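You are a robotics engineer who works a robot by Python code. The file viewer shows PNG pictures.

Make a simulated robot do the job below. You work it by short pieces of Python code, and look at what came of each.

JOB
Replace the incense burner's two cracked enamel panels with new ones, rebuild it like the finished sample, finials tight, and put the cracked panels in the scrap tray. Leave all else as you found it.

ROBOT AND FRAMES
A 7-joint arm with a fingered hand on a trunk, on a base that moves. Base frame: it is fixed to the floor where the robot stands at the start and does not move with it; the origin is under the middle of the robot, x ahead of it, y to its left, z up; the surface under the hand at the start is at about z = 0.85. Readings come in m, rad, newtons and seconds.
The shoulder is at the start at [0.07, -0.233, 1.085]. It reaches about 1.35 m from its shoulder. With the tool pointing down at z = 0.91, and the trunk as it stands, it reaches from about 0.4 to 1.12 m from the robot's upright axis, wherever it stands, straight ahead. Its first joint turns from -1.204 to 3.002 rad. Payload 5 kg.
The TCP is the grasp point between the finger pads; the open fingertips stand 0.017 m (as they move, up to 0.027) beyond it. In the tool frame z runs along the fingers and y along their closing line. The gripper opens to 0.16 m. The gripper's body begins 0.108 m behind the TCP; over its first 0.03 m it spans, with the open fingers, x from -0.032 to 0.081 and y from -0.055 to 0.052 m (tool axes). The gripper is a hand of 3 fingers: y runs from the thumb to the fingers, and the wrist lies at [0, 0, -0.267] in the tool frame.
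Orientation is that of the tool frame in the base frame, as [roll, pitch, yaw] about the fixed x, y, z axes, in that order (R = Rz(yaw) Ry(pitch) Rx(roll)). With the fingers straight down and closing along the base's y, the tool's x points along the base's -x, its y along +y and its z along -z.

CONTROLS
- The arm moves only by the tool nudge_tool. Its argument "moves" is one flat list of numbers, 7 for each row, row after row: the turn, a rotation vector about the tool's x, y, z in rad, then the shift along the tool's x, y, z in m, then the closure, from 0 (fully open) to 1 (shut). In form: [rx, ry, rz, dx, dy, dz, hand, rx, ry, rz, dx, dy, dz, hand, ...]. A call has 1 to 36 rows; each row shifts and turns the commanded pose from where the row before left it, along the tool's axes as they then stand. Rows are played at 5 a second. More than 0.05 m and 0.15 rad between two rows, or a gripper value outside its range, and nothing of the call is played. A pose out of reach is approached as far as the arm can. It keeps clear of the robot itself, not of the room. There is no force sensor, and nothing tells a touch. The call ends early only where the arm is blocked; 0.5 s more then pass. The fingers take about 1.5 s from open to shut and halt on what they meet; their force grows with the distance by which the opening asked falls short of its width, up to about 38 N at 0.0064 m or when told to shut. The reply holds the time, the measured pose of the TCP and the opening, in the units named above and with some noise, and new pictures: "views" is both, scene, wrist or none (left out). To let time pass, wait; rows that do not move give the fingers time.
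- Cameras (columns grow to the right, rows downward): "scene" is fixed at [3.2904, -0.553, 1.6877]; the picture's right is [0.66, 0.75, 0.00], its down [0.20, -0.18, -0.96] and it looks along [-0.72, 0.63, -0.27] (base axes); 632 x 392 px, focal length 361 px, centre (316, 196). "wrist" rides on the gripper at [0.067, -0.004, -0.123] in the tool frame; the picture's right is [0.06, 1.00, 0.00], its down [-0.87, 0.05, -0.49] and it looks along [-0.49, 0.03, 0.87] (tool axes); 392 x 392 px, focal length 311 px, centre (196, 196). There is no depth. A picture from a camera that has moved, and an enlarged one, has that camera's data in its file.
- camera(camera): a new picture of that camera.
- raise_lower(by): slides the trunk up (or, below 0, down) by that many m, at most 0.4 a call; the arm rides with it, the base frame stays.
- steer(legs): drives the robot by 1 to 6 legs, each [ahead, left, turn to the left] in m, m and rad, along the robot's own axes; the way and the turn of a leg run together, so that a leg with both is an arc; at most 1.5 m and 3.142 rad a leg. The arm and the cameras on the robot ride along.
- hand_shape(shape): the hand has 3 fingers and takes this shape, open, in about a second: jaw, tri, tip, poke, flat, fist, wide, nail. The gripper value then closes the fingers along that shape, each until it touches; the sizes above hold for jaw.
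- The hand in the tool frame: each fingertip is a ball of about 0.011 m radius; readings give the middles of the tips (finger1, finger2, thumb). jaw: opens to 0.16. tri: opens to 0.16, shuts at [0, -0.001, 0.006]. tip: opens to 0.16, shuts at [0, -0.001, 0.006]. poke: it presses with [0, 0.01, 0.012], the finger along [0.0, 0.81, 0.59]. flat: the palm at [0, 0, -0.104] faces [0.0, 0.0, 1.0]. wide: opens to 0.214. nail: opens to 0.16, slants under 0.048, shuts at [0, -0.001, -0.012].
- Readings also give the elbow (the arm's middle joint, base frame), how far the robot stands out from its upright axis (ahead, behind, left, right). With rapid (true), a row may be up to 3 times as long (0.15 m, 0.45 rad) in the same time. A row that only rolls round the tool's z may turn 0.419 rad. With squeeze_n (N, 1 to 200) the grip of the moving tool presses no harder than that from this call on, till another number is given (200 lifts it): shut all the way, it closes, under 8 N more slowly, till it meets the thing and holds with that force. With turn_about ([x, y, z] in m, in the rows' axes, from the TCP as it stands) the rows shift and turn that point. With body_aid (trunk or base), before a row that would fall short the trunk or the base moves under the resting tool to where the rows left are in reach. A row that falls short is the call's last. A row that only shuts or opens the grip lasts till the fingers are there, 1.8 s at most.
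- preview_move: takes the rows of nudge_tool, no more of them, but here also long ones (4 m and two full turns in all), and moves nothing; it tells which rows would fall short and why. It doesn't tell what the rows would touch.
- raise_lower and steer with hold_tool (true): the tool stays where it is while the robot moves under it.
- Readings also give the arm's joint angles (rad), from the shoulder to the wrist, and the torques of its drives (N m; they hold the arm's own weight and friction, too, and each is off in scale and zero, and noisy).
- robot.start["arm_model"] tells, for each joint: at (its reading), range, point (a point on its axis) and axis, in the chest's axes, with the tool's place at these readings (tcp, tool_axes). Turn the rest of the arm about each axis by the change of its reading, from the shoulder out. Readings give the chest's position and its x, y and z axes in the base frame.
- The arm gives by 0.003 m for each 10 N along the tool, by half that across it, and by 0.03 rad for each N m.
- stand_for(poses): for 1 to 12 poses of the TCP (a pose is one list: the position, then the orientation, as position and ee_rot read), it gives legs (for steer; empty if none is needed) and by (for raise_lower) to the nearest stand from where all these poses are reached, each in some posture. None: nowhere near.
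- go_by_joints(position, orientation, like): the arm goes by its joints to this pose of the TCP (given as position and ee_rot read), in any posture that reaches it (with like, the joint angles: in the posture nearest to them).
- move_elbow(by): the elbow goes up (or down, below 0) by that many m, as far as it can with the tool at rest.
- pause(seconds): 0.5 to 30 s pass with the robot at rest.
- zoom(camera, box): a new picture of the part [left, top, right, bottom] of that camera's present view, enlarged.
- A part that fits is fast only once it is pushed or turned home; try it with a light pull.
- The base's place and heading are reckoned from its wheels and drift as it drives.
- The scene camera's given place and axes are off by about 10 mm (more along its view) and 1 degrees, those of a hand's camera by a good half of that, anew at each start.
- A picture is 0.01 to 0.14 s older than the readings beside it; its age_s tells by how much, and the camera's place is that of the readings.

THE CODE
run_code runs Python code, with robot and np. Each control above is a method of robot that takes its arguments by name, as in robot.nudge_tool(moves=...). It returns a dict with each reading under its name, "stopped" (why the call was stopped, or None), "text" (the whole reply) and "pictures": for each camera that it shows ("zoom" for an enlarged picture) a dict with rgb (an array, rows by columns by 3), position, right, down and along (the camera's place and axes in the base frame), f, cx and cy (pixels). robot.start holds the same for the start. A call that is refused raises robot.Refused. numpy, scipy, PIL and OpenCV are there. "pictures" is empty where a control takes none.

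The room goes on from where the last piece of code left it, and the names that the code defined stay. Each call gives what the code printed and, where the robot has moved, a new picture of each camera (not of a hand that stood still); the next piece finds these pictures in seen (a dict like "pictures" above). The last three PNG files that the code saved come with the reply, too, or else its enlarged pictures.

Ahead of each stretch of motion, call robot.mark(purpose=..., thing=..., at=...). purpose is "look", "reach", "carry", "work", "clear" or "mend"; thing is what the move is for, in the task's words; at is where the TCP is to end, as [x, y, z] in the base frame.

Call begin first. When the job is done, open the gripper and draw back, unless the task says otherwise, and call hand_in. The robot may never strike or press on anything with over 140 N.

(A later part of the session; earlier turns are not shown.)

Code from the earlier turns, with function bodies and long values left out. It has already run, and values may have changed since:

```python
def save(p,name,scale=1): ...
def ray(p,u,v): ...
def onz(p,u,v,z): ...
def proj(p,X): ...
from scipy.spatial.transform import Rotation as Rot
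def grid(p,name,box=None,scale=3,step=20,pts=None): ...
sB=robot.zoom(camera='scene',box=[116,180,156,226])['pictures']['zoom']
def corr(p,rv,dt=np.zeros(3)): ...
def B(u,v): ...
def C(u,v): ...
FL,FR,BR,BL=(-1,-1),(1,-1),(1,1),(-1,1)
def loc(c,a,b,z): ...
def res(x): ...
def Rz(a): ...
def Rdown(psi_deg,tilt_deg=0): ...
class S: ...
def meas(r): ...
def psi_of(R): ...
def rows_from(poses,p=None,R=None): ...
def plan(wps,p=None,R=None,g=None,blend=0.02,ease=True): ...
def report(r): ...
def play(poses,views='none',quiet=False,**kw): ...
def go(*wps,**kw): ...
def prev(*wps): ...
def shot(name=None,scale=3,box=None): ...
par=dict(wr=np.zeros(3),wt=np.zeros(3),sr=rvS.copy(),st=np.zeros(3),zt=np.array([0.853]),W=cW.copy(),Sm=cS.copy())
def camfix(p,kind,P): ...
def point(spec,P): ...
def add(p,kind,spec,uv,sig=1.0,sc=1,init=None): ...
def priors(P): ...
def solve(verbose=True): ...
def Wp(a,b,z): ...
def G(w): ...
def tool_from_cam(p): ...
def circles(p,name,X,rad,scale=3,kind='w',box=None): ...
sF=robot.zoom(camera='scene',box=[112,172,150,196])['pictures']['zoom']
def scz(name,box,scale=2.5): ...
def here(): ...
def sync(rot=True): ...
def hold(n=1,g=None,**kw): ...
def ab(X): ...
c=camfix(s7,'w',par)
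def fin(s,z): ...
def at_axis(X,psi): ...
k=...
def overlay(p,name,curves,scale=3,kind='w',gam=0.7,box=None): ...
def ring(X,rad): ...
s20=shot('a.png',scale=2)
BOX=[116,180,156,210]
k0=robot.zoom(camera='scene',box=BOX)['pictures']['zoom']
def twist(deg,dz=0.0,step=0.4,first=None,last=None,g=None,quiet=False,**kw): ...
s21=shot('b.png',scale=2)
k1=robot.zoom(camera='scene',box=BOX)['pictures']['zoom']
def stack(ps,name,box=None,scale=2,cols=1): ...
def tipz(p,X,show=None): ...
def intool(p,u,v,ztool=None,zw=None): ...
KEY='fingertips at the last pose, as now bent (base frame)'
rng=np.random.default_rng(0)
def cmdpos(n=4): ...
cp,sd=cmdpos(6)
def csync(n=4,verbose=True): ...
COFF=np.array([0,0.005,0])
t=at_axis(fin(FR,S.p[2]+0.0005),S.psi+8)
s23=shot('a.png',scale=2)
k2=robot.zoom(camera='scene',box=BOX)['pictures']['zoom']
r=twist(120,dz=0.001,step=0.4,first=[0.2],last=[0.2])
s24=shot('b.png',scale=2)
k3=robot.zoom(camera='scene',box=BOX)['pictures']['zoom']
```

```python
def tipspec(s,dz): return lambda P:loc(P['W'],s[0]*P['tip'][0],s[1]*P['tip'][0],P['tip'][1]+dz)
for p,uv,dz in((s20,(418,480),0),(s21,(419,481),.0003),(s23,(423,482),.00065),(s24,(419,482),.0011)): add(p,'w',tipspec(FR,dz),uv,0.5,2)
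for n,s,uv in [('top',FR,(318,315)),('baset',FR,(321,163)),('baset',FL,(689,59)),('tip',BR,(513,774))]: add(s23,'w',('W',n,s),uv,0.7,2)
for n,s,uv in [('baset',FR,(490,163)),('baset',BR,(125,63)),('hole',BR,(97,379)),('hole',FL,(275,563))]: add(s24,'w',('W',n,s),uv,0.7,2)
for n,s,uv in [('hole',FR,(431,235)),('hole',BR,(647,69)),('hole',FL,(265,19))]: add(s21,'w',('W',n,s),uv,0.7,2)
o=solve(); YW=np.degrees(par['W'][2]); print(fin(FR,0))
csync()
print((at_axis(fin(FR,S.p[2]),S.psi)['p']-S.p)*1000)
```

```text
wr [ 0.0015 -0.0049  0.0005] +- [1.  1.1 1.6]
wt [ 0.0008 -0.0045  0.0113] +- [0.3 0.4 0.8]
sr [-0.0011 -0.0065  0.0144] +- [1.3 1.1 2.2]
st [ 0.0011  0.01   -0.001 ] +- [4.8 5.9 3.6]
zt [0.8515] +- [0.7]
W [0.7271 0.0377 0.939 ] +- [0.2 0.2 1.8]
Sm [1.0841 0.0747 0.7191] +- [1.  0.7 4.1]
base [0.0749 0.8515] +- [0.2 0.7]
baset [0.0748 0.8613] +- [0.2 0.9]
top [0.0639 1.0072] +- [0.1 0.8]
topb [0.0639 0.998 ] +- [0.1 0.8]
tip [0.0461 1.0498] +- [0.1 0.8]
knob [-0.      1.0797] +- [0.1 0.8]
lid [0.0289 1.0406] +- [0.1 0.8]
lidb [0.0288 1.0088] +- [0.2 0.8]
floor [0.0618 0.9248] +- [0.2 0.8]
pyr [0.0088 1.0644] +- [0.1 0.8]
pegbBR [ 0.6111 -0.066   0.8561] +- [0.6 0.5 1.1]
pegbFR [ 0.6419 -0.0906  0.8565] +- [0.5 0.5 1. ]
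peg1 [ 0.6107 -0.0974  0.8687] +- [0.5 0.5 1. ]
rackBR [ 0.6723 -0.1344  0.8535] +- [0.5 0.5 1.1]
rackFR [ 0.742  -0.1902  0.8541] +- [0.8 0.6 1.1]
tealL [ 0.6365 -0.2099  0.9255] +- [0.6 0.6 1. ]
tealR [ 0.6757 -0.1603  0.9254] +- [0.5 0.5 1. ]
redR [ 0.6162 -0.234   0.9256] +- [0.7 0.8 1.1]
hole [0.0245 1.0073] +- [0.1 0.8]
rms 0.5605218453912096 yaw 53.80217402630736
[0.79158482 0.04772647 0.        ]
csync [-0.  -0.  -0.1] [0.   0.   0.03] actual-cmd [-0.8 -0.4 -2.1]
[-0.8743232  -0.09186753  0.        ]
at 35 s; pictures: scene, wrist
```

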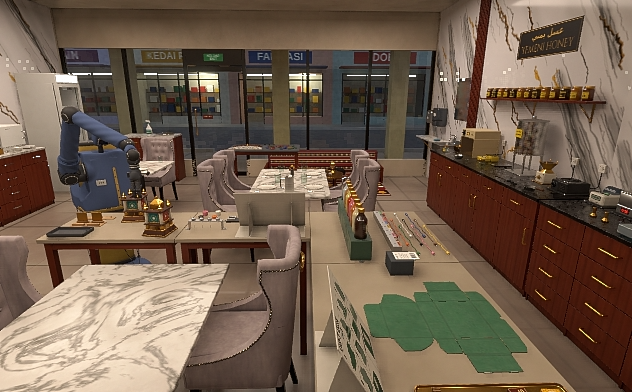

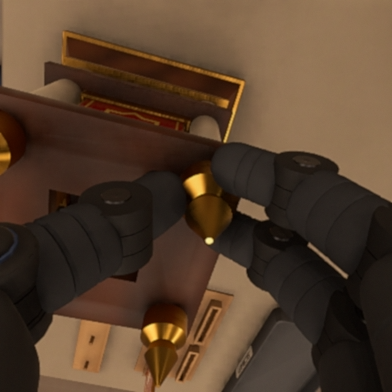

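```python
def gripat(X,g,**kw):
    t=at_axis(X,S.psi); return play([(t['p'],t['R'],g)],quiet=True,**kw)
def state(tag=''):
    p,R=here(); r=S.last; print(tag,'t',r['t'],'psi',S.psi,'act-cmd',((p-S.p)*1000).round(1),'z',p[2].round(4),'w',r['gripper_width'],'q',r['joint angles'],'tq',r['joint torques'])
GOP=G(0.036)
hold(1,g=GOP,quiet=True); state('open')
k4=robot.zoom(camera='scene',box=BOX)['pictures']['zoom']
twist(-325,dz=-0.0012,first=[0.2],last=[0.2],quiet=True); state('back')
gripat(fin(FR,1.0258),1.0); state('shut')
twist(180,dz=0.002,first=[0.2],last=[0.2],quiet=True); state('half')
k5=robot.zoom(camera='scene',box=BOX)['pictures']['zoom']
print(tipz(k5,fin(FR,par['tip'][1])))
stack([k4,k5],'c.png')
```

```text
open t 37.2 psi 245 act-cmd [ 1.   0.2 -0.3] z 1.0265 w 0.0357 q [2.56, -0.038, -2.56, 1.611, -0.494, 0.953, -2.595] tq [60.62, 11.84, 5.05, -12.11, -0.13, 0.14, 0.17]
back t 41.2 psi -80 act-cmd [ 0.8  0.3 -0.1] z 1.0255 w 0.0357 q [2.234, 0.18, -1.974, 1.499, -1.363, 0.667, 2.653] tq [69.43, 4.58, 13.88, -8.73, -0.18, 0.21, 0.23]
shut t 41.9 psi -80 act-cmd [1.  1.1 1. ] z 1.0268 w 0.0194 q [2.25, 0.176, -2.0, 1.51, -1.333, 0.681, 2.665] tq [69.36, 4.88, 13.66, -8.74, -0.25, 0.44, 0.26]
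half t 44.3 psi 100 act-cmd [-0.4 -1.  -1.9] z 1.0259 w 0.0147 q [2.508, 0.005, -2.471, 1.578, -0.675, 0.932, -0.188] tq [68.03, 10.19, 9.11, -13.69, 0.32, -0.22, 0.17]
0.681502630724147
at 44 s; pictures: scene, wrist, c.png
```

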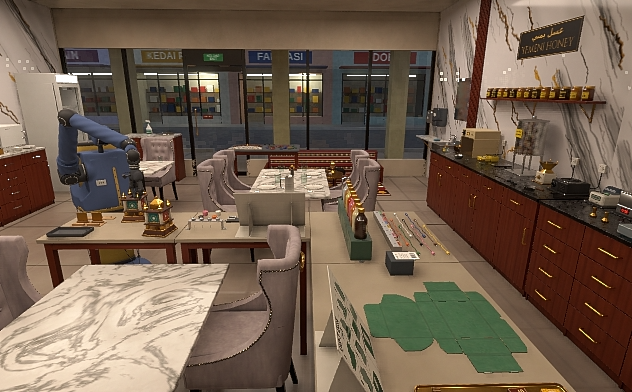

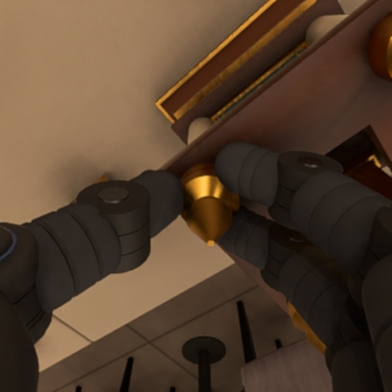

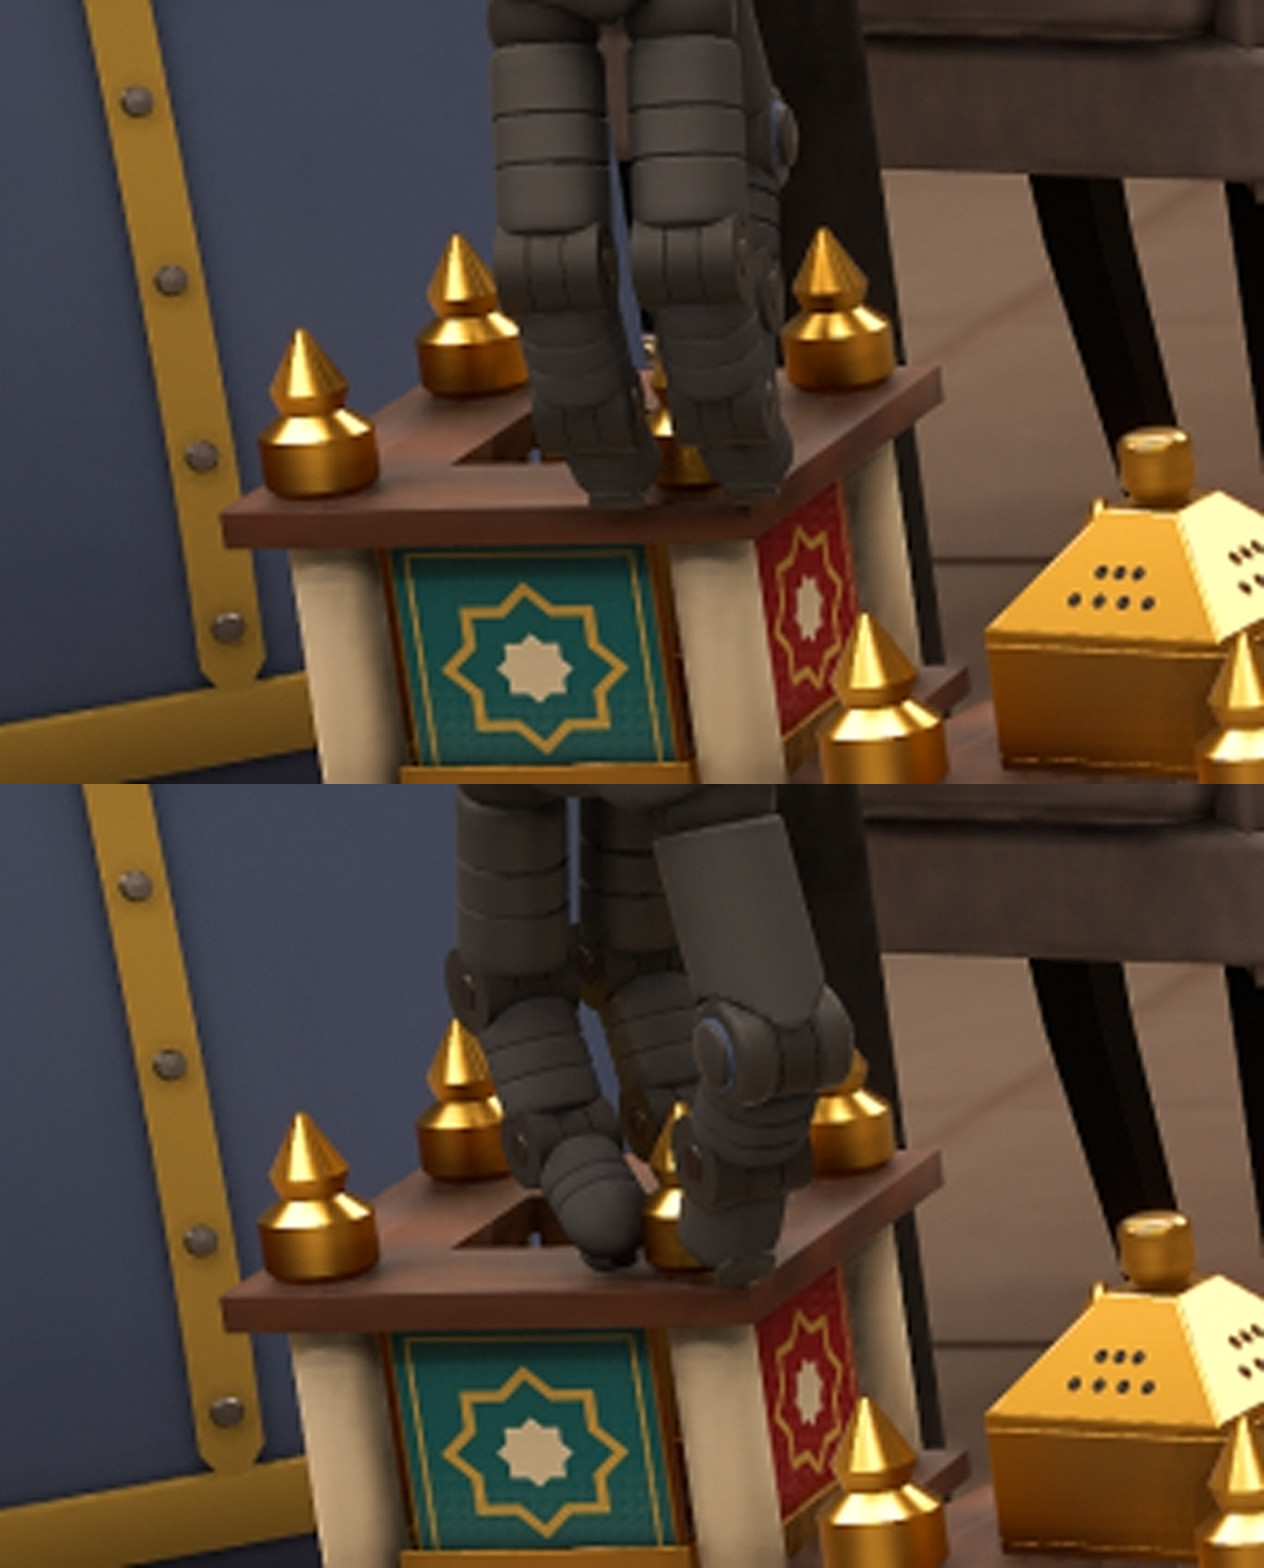

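```python
twist(150,dz=0.0012,first=[0.2],last=[0.2],quiet=True); state('end')
k6=robot.zoom(camera='scene',box=[128,189,146,200])['pictures']['zoom']
s25=shot()
stack([k6],'c.png',scale=2.5)
```

```text
end t 46.3 psi 250 act-cmd [ 1.5  1.2 -2.7] z 1.0263 w 0.0146 q [2.562, -0.037, -2.555, 1.614, -0.504, 0.949, -2.7] tq [65.79, 13.49, 4.56, -12.76, -0.46, 0.41, 0.32]
shot 25
at 46 s; pictures: scene, wrist, c.png
```

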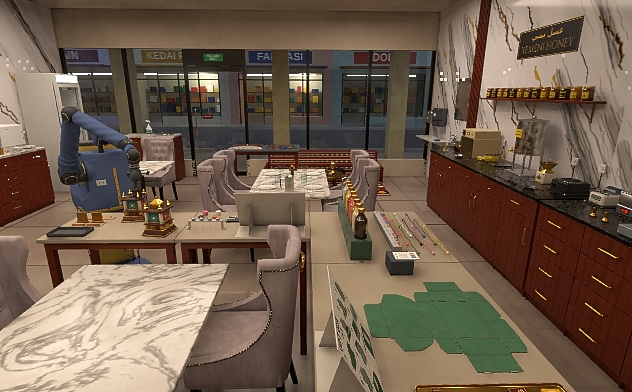

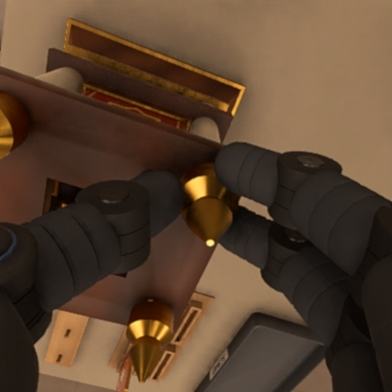

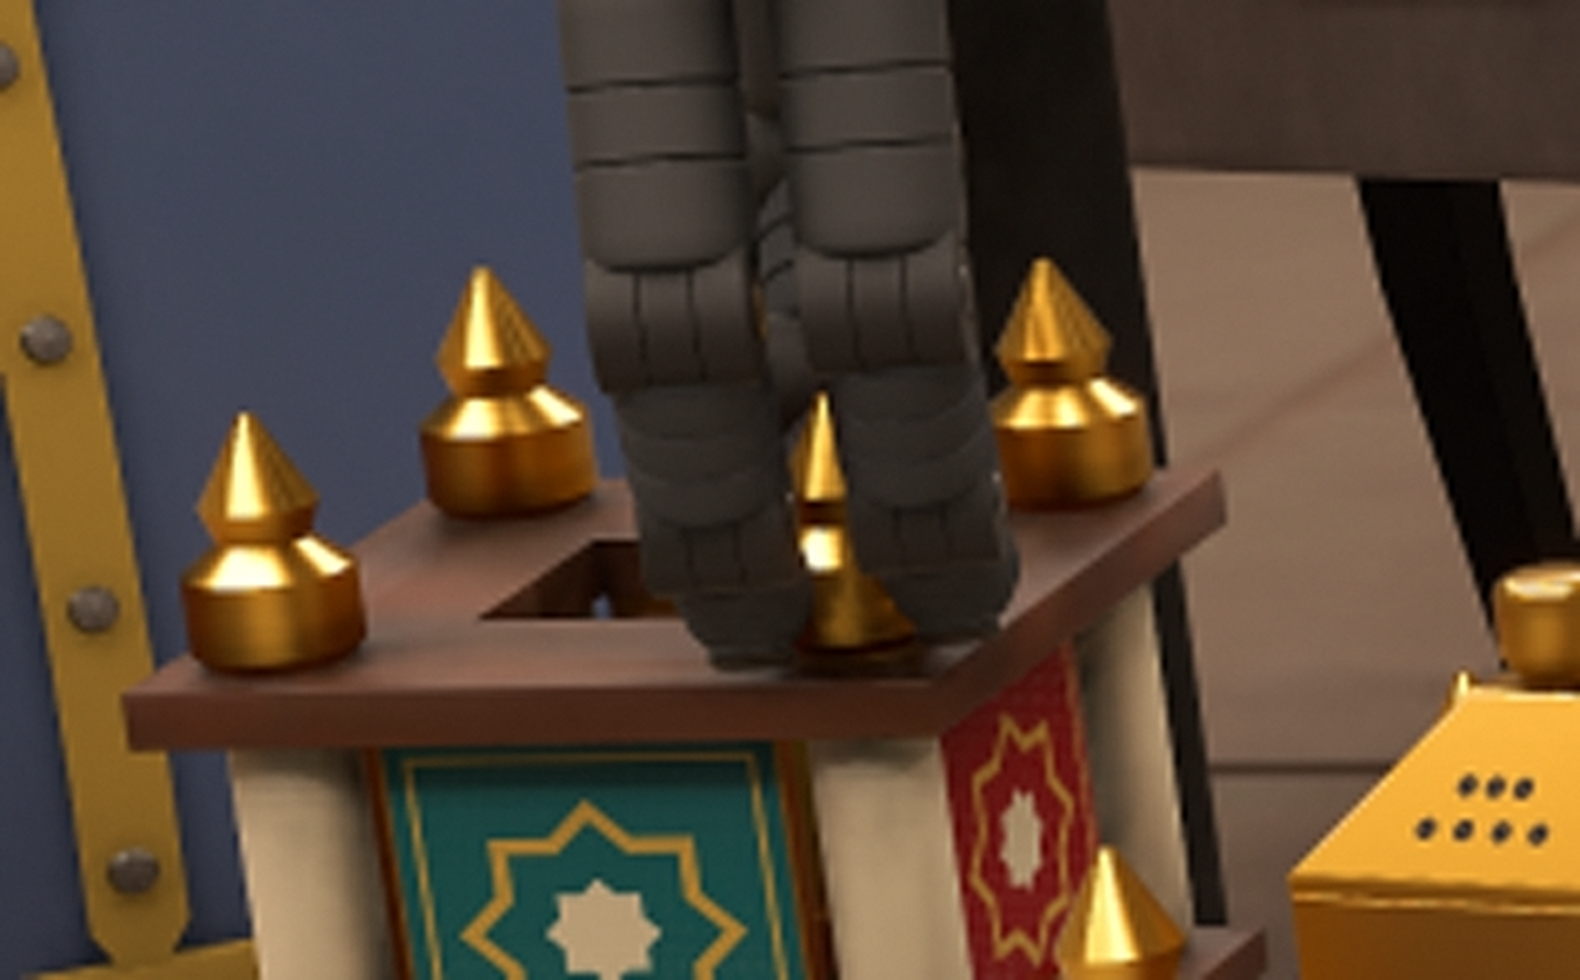

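```python
r=go(dict(p=S.p+[0,0,0.003],v=0.002),quiet=True); state('pull')
k7=robot.zoom(camera='scene',box=[128,189,146,200])['pictures']['zoom']
stack([k6,k7],'c.png',scale=2)
```

```text
pull t 46.8 psi 250 act-cmd [-0.4  0.9 -5. ] z 1.027 w 0.0144 q [2.564, -0.035, -2.553, 1.614, -0.504, 0.951, -2.698] tq [72.09, 16.17, 4.95, -14.37, -0.81, 1.1, 0.12]
at 47 s; pictures: scene, wrist, c.png
```

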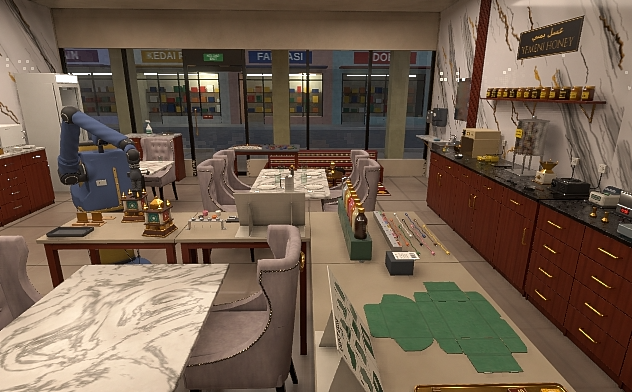

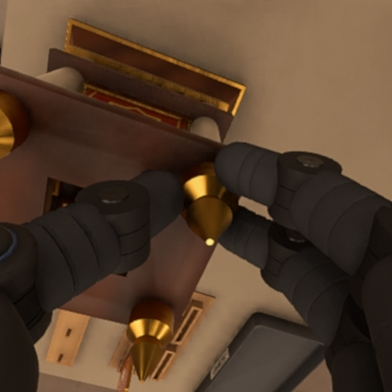

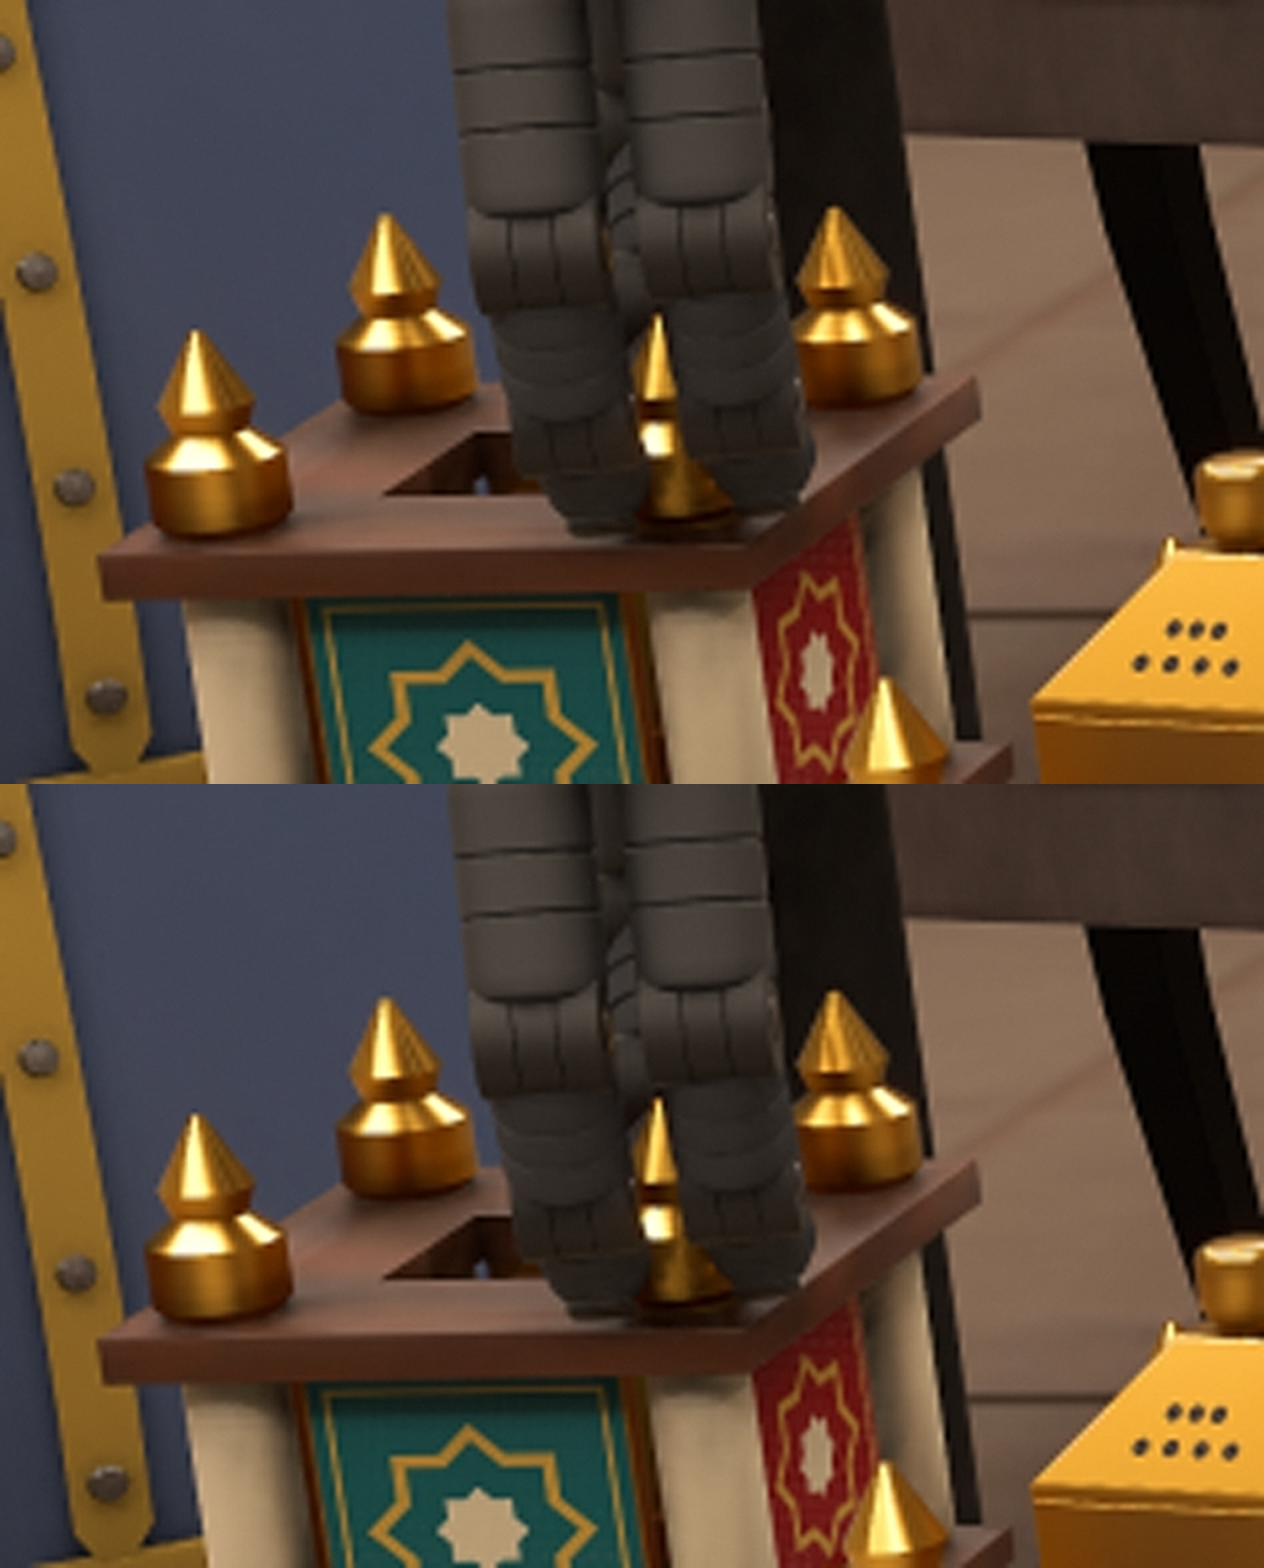

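```python
def rewind(X,deg,g=GOP):
    t=at_axis(X,S.psi); play([(t['p'],t['R'],S.g),(t['p'],t['R'],g)],quiet=True)
    twist(deg,first=[0.2],last=[0.2],quiet=True)
def shut(n=30): 
    hold(1,g=1.0,quiet=True,squeeze_n=n)
rewind(fin(FR,1.0262),-330); state('back')
shut(); state('shut'); z0=here()[0][2]
ks=[]
for i,(d,dz) in enumerate(((110,0.003),(110,0.0004),(110,0.0004))):
    twist(d,dz=dz,first=[0.2],last=[0.2],quiet=True); state('part')
    ks.append(robot.zoom(camera='scene',box=[128,189,146,200])['pictures']['zoom'])
    if here()[0][2]-S.p[2]>-0.0008: print('free?'); break
stack(ks,'c.png',scale=2,box=(40,100,520,320))
```

```text
back t 52.0 psi -80 act-cmd [ 0.2 -0.   1.4] z 1.0276 w 0.0374 q [2.225, 0.188, -1.957, 1.504, -1.377, 0.653, 2.649] tq [68.6, 3.93, 13.78, -9.28, -0.23, 0.27, 0.21]
shut t 53.9 psi -80 act-cmd [-0.2  0.3 -1. ] z 1.0252 w 0.0163 q [2.224, 0.188, -1.955, 1.506, -1.377, 0.651, 2.649] tq [70.39, 5.12, 14.08, -8.85, -0.33, 0.12, 0.23]
part t 55.7 psi 30 act-cmd [-0.3  0.6 -2. ] z 1.0272 w 0.015 q [2.412, 0.096, -2.279, 1.552, -0.986, 0.845, 0.874] tq [72.54, 9.35, 10.93, -13.94, 0.12, -1.3, 0.28]
part t 57.3 psi 140 act-cmd [ 0.1 -0.8 -2.9] z 1.0267 w 0.0149 q [2.525, -0.012, -2.494, 1.583, -0.63, 0.941, -0.853] tq [69.42, 13.45, 6.78, -14.98, -0.24, -0.17, 0.39]
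part t 58.9 psi 250 act-cmd [ 0.  -0.8 -3.1] z 1.0269 w 0.0149 q [2.569, -0.042, -2.567, 1.618, -0.482, 0.953, -2.681] tq [65.04, 15.51, 4.28, -13.43, -0.53, -0.52, 0.31]
at 59 s; pictures: scene, wrist, c.png
```

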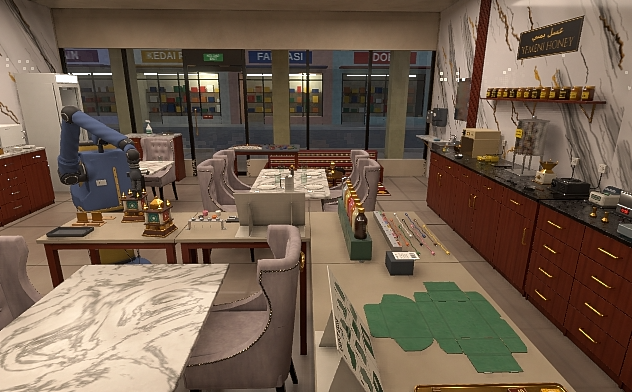

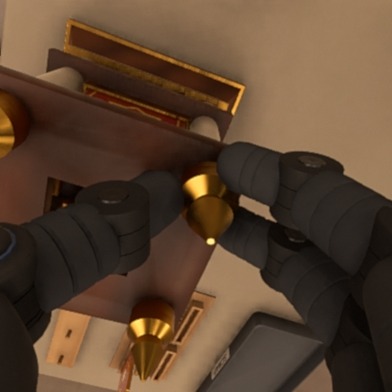

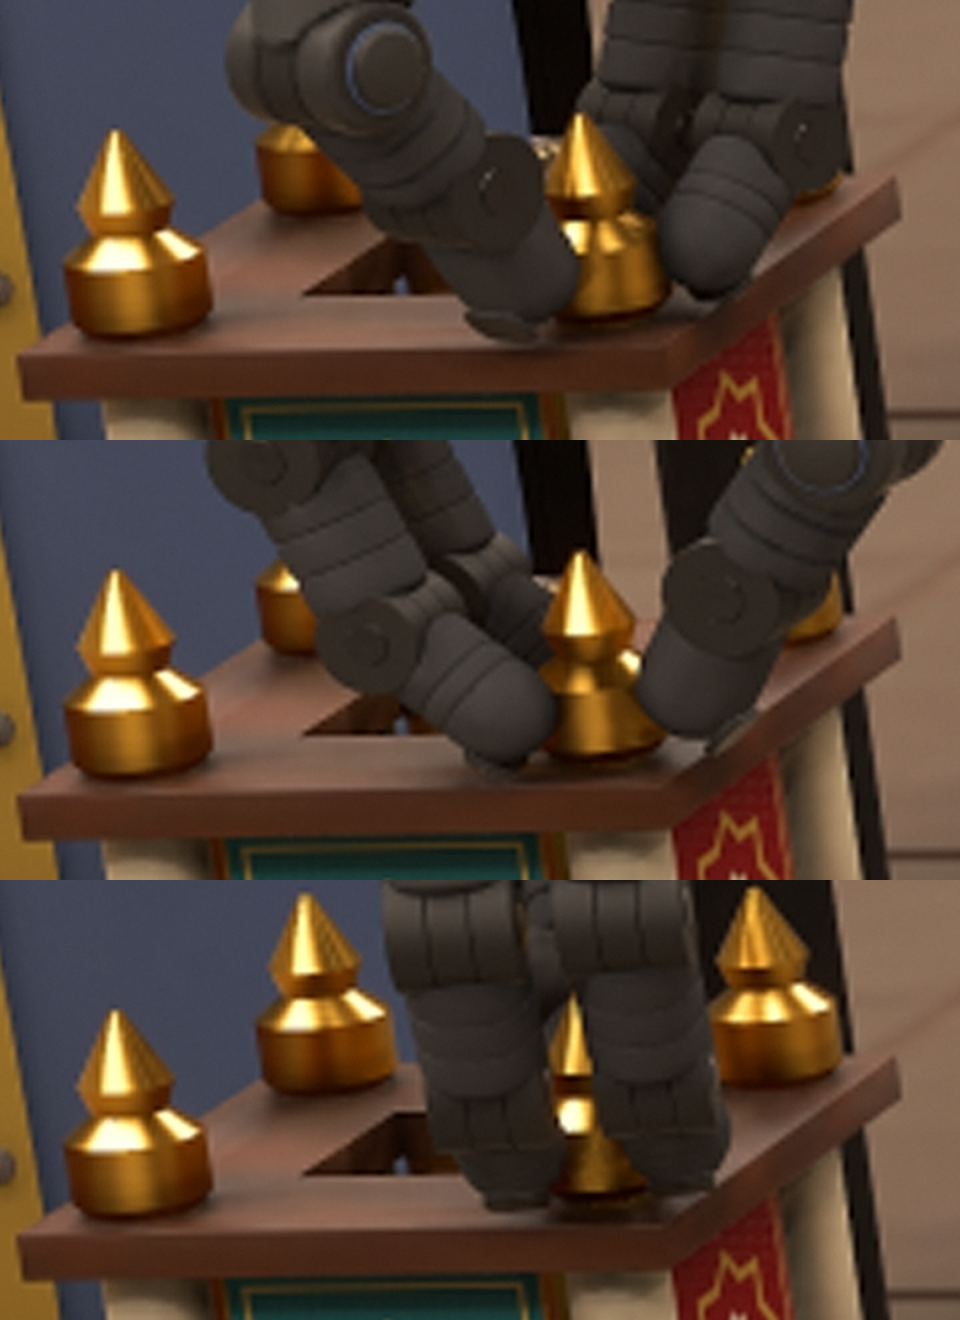

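```python
BZ=[128,189,146,200]
def kz(): return robot.zoom(camera='scene',box=BZ)['pictures']['zoom']
def tipuv(p,X):
    """apex of a finial in a scene zoom, as offsets (right, up) in mm from X"""
    c=camfix(p,'s',par); u,v=proj(c,X)[0]; mm=np.linalg.norm(proj(c,X+[0,0,0.001])[0]-[u,v]); u0,v0=int(u),int(v); R=int(7*mm); H=int(9*mm)
    win=p['rgb'][v0-H:v0+H,u0-R:u0+R].astype(float); y=np.clip((win[...,0]-win[...,2]-25)/70,0,1)
    rows=y.sum(1); i0=np.argmax(rows>0.8*mm); 
    idx=np.arange(i0+int(1*mm),i0+int(4*mm)); idx=idx[idx<len(rows)]
    k,b=np.polyfit(idx,rows[idx],1); top=(2.4*mm-b)/k
    cu=(y[idx]*np.arange(2*R)).sum()/y[idx].sum()
    return round((u0-R+cu+.5-u)/mm,2),round(-(v0-H+i0-v)/mm,2),round(-(v0-H+top+.5-v)/mm,2)
for nm,p in (('k1',k1),('k2',k2),('k5',k5),('k6',k6),('k7',k7),('a',ks[0]),('b',ks[1]),('c',ks[2])):
    print(nm,tipuv(p,fin(FL,par['tip'][1])),tipuv(p,fin(FR,par['tip'][1])))
t=at_axis(fin(FR,1.027),S.psi); play([(t['p'],t['R'],S.g),(t['p'],t['R'],GOP)],quiet=True)
twist(-110,first=[0.2],last=[0.2],quiet=True); state()
k8=kz(); print(tipuv(k8,fin(FL,par['tip'][1])),tipuv(k8,fin(FR,par['tip'][1])))
stack([k8],'c.png',scale=3,box=(40,100,520,320)); z=shot('a.png',box=[150,140,270,260])
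```

```text
k1 (np.float64(0.45), np.float64(-0.16), np.float64(-0.05)) (np.float64(5.53), np.float64(9.17), np.float64(54.95))
k2 (np.float64(0.54), np.float64(0.35), np.float64(-0.1)) (np.float64(5.49), np.float64(9.17), np.float64(54.01))
k5 (np.float64(0.49), np.float64(0.35), np.float64(-0.08)) (np.float64(-0.01), np.float64(1.41), np.float64(3.26))
k6 (np.float64(0.77), np.float64(0.26), np.float64(0.01)) (np.float64(-0.47), np.float64(2.11), np.float64(0.1))
k7 (np.float64(0.78), np.float64(0.26), np.float64(-0.07)) (np.float64(-0.3), np.float64(2.11), np.float64(0.55))
a (np.float64(0.69), np.float64(0.26), np.float64(0.08)) (np.float64(0.56), np.float64(2.53), np.float64(2.29))
b (np.float64(0.82), np.float64(0.26), np.float64(0.16)) (np.float64(5.35), np.float64(9.29), np.float64(55.43))
c (np.float64(0.65), np.float64(0.26), np.float64(0.06)) (np.float64(-1.29), np.float64(1.26), np.float64(-0.8))
 t 62.2 psi 140 act-cmd [-1.3  0.3  0.1] z 1.0271 w 0.0363 q [2.316, 0.134, -2.119, 1.506, -1.203, 0.764, -1.134] tq [67.92, 5.92, 11.54, -9.65, -0.16, 0.11, 0.24]
(np.float64(0.82), np.float64(0.26), np.float64(0.21)) (np.float64(5.35), np.float64(9.29), np.float64(56.48))
shot 26
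at 62 s; pictures: scene, wrist, c.png, a.png
```

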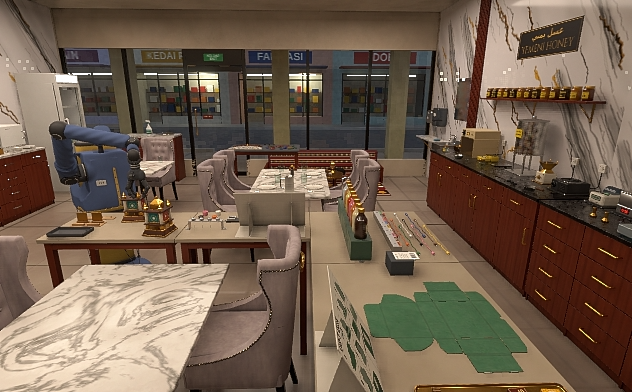

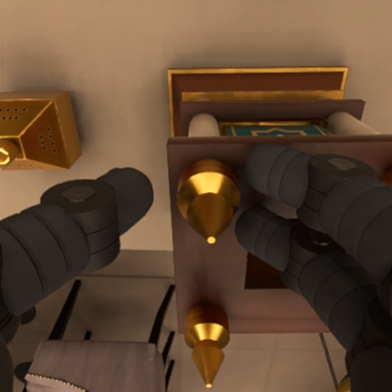

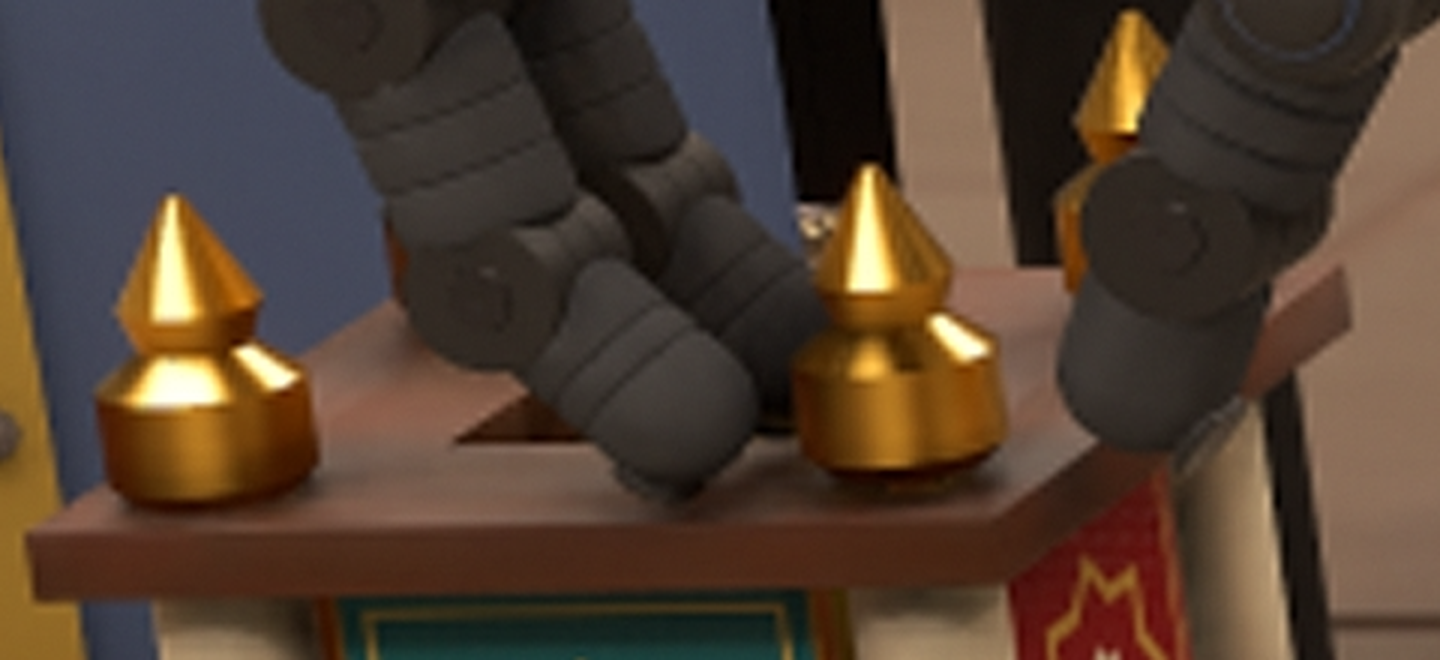

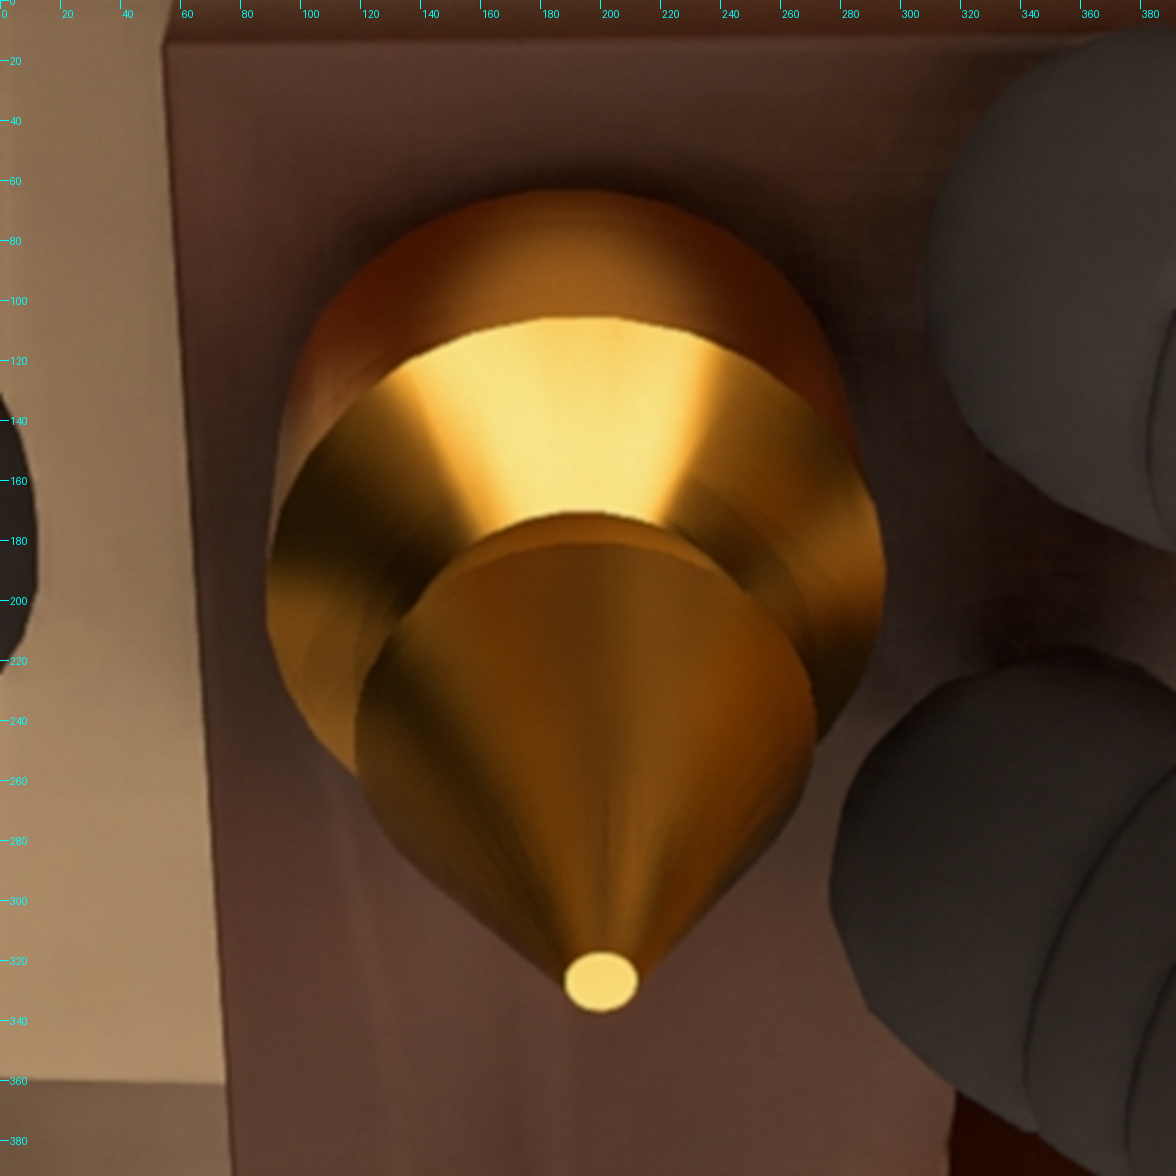

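```python
import time; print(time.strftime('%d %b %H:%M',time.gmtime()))
def rollrows(deg,dz,g,first=(0.2,),last=(0.2,),step=0.41,pull=0.0):
    a=abs(np.radians(deg)); rem=a-sum(first)-sum(last); n=int(np.ceil(rem/step-1e-9)); inc=list(first)+[rem/n]*n+list(last)
    return [(np.sign(deg)*d,dz*d/a+(pull/3 if i<3 else 0),g) for i,d in enumerate(inc)]
def rolls(rows,**kw):
    """rows of (anticlockwise angle, rise, grip) about the finial's axis"""
    for i in range(0,len(rows),36):
        mv=[]; p,R=S.p.copy(),S.R.copy()
        for d,dz,g in rows[i:i+36]:
            mv+=[0,0,float(-d),0,0,float(-dz),float(g)]
            c=p+R@(COFF+[0,0,-dz]); R=R@Rz(-d); p=c-R@COFF; S.psi+=np.degrees(d)
        r=robot.nudge_tool(moves=mv,turn_about=[float(v) for v in COFF],views='none',**kw)
        S.p,S.R,S.g,S.last=p,R,g,r; S.psi=round(S.psi,3)
        if r['stopped']: print(r['text']); report(r); raise RuntimeError('stopped')
    return r
def tipcheck(s):
    k=kz(); return k
rolls(rollrows(-220,0.0,GOP)+[(0,0,1.0)]); state('shut')
ks=[]
for i,(d,pl) in enumerate(((110,0.0028),(110,0),(110,0))):
    rolls(rollrows(d,0.0003,1.0,pull=pl)); state('part')
    ks.append(kz())
    if here()[0][2]-S.p[2]>-0.0008: print('free?'); break
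stack(ks,'c.png',scale=2,box=(40,100,520,320))
```

```text
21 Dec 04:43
shut t 66.4 psi -80.0 act-cmd [ 1.   0.6 -1.3] z 1.0257 w 0.0164 q [2.234, 0.185, -1.969, 1.508, -1.363, 0.661, 2.656] tq [70.29, 5.63, 13.96, -9.08, -0.33, -0.01, 0.22]
Traceback (most recent call last):
  File "code33", line 21, in <module>
    rolls(rollrows(d,0.0003,1.0,pull=pl)); state('part')
    ~~~~~^^^^^^^^^^^^^^^^^^^^^^^^^^^^^^^^
  File "code33", line 12, in rolls
    r=robot.nudge_tool(moves=mv,turn_about=[float(v) for v in COFF],views='none',**kw)
Refused: row 2 steps farther than a row can; nothing moved
at 66 s; pictures: scene, wrist
```

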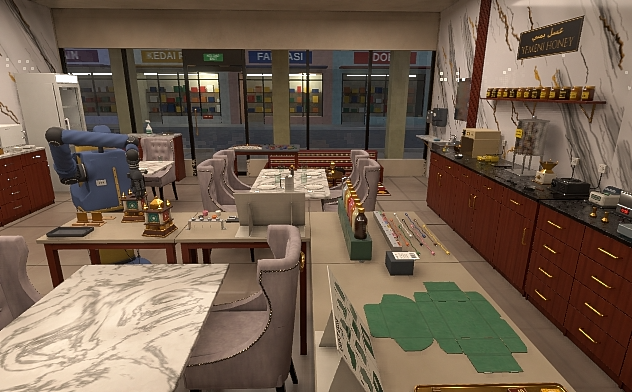

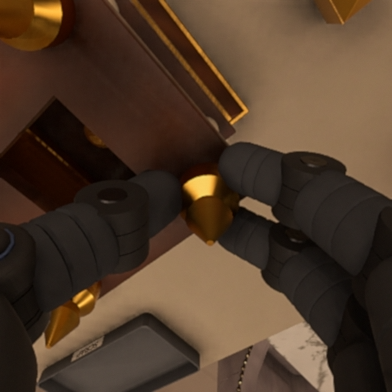

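```python
def rollrows(deg,dz,g,first=(0.2,),last=(0.2,),step=0.41,pull=0.0):
    a=abs(np.radians(deg)); rem=a-sum(first)-sum(last); n=int(np.ceil(rem/step-1e-9)); inc=list(first)+[rem/n]*n+list(last)
    m=min(len(inc),6)
    return [(np.sign(deg)*d,dz*d/a+(pull/m if i<m else 0),g) for i,d in enumerate(inc)]
ks=[]
for i,(d,pl) in enumerate(((110,0.0028),(110,0),(110,0))):
    rolls(rollrows(d,0.0003,1.0,pull=pl)); state('part')
    ks.append(kz())
    if here()[0][2]-S.p[2]>-0.0008: print('free?'); break
stack(ks,'c.png',scale=2,box=(40,100,520,320))
```

```text
part t 68.0 psi 140.0 act-cmd [ 0.2  0.1 -3. ] z 1.0271 w 0.0152 q [2.416, 0.093, -2.285, 1.553, -0.983, 0.846, 0.876] tq [72.42, 11.26, 11.08, -14.18, 0.1, -0.89, 0.41]
part t 69.6 psi 250.0 act-cmd [-0.7 -0.6 -2.2] z 1.0282 w 0.0151 q [2.522, -0.005, -2.489, 1.585, -0.632, 0.935, -0.853] tq [69.81, 12.13, 8.48, -14.52, -0.07, 0.28, 0.18]
part t 71.3 psi 360.0 act-cmd [ 1.   1.  -1.9] z 1.0288 w 0.0151 q [2.571, -0.04, -2.564, 1.62, -0.485, 0.949, -2.69] tq [67.47, 14.08, 4.89, -14.2, -0.54, 0.64, 0.23]
at 71 s; pictures: scene, wrist, c.png
```

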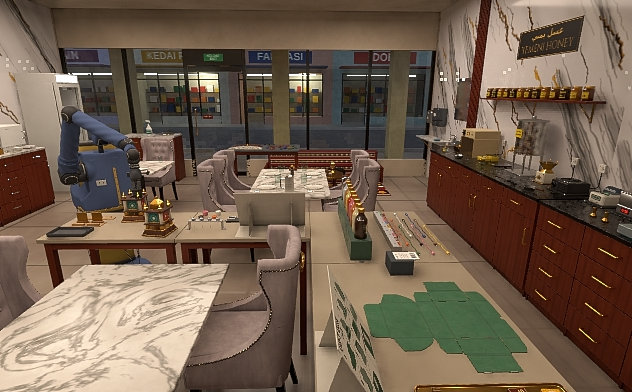

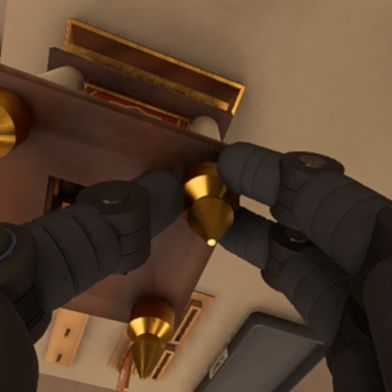

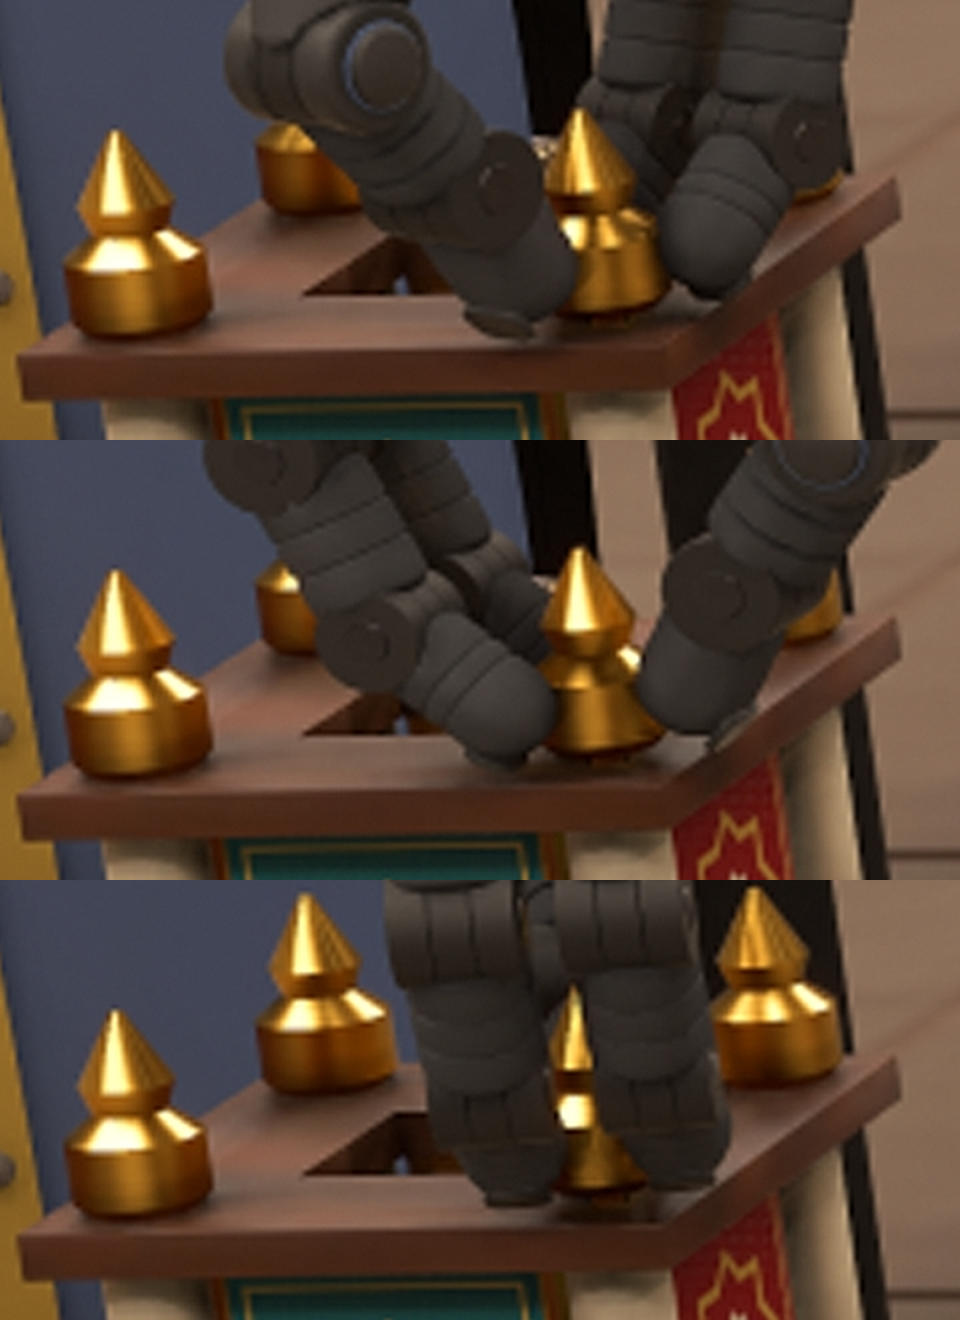

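```python
S.psi=250.0
def rolls(rows,**kw):
    for i in range(0,len(rows),36):
        mv=[]; p,R,psi=S.p.copy(),S.R.copy(),S.psi
        for d,dz,g in rows[i:i+36]:
            mv+=[0,0,float(-d),0,0,float(-dz),float(g)]
            c=p+R@(COFF+[0,0,-dz]); R=R@Rz(-d); p=c-R@COFF; psi+=np.degrees(d)
        r=robot.nudge_tool(moves=mv,turn_about=[float(v) for v in COFF],views='none',**kw)
        S.p,S.R,S.g,S.last,S.psi=p,R,g,r,round(psi,3)
        if r['stopped']: print(r['text']); report(r); raise RuntimeError('stopped')
    return r
PULL=0.0028
def unscrew_stroke():
    rows=[(0,-PULL/2,1.0),(0,-PULL/4,GOP),(0,-PULL/4,GOP)]+rollrows(-330,0,GOP,first=(0.1,0.25),last=(0.2,))
    rolls(rows)
    rolls([(0,0.0001,1.0),(0,0.0001,1.0),(0.02,0,1.0)]+rollrows(330-np.degrees(0.02),0.0007,1.0,first=(0.1,0.25),pull=PULL))
unscrew_stroke(); state('5')
k=kz(); stack([ks[-1],k],'c.png',scale=2,box=(40,100,520,320))
```

```text
Traceback (most recent call last):
  File "code35", line 17, in <module>
    unscrew_stroke(); state('5')
    ~~~~~~~~~~~~~~^^
  File "code35", line 16, in unscrew_stroke
    rolls([(0,0.0001,1.0),(0,0.0001,1.0),(0.02,0,1.0)]+rollrows(330-np.degrees(0.02),0.0007,1.0,first=(0.1,0.25),pull=PULL))
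    ~~~~~^^^^^^^^^^^^^^^^^^^^^^^^^^^^^^^^^^^^^^^^^^^^^^^^^^^^^^^^^^^^^^^^^^^^^^^^^^^^^^^^^^^^^^^^^^^^^^^^^^^^^^^^^^^^^^^^^^^
  File "code35", line 8, in rolls
    r=robot.nudge_tool(moves=mv,turn_about=[float(v) for v in COFF],views='none',**kw)
Refused: row 6 steps farther than a row can; nothing moved
at 77 s; pictures: scene, wrist
```

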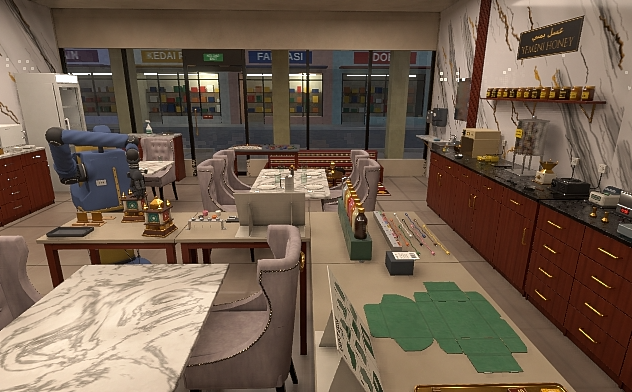

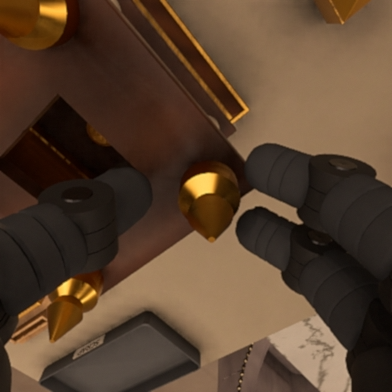

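```python
def rollrows(deg,dz,g,first=(0.1,0.25),last=(0.2,),step=0.395,pull=0.0):
    a=abs(np.radians(deg)); rem=a-sum(first)-sum(last); n=int(np.ceil(rem/step-1e-9)); inc=list(first)+[rem/n]*n+list(last)
    pl=[0.55*pull,0.45*pull]+[0]*len(inc)
    return [(np.sign(deg)*d,dz*d/a+pl[i],g) for i,d in enumerate(inc)]
def grip_rows(): return [(0.005,0,1.0),(0.005,0,1.0),(0.01,0,1.0)]
def turn_out(deg=330): rolls(grip_rows()+rollrows(deg-np.degrees(0.02),0.0007,1.0,pull=PULL))
def back_out(deg=330): rolls([(0,-PULL/2,1.0),(-0.005,-PULL/4,GOP),(-0.005,-PULL/4,GOP)]+rollrows(-deg+np.degrees(0.01),0,GOP))
print(S.psi,S.p)
turn_out(); state('5')
k=kz(); stack([ks[-1],k],'c.png',scale=2,box=(40,100,520,320))
```

```text
-80.0 [0.78666078 0.04685822 1.0279    ]
5 t 81.0 psi 250.0 act-cmd [ 0.8 -0.8  0.8] z 1.0322 w 0.0167 q [2.569, -0.04, -2.564, 1.613, -0.49, 0.956, -2.69] tq [59.34, 10.77, 6.57, -12.41, 0.52, -0.22, 0.12]
at 81 s; pictures: scene, wrist, c.png
```

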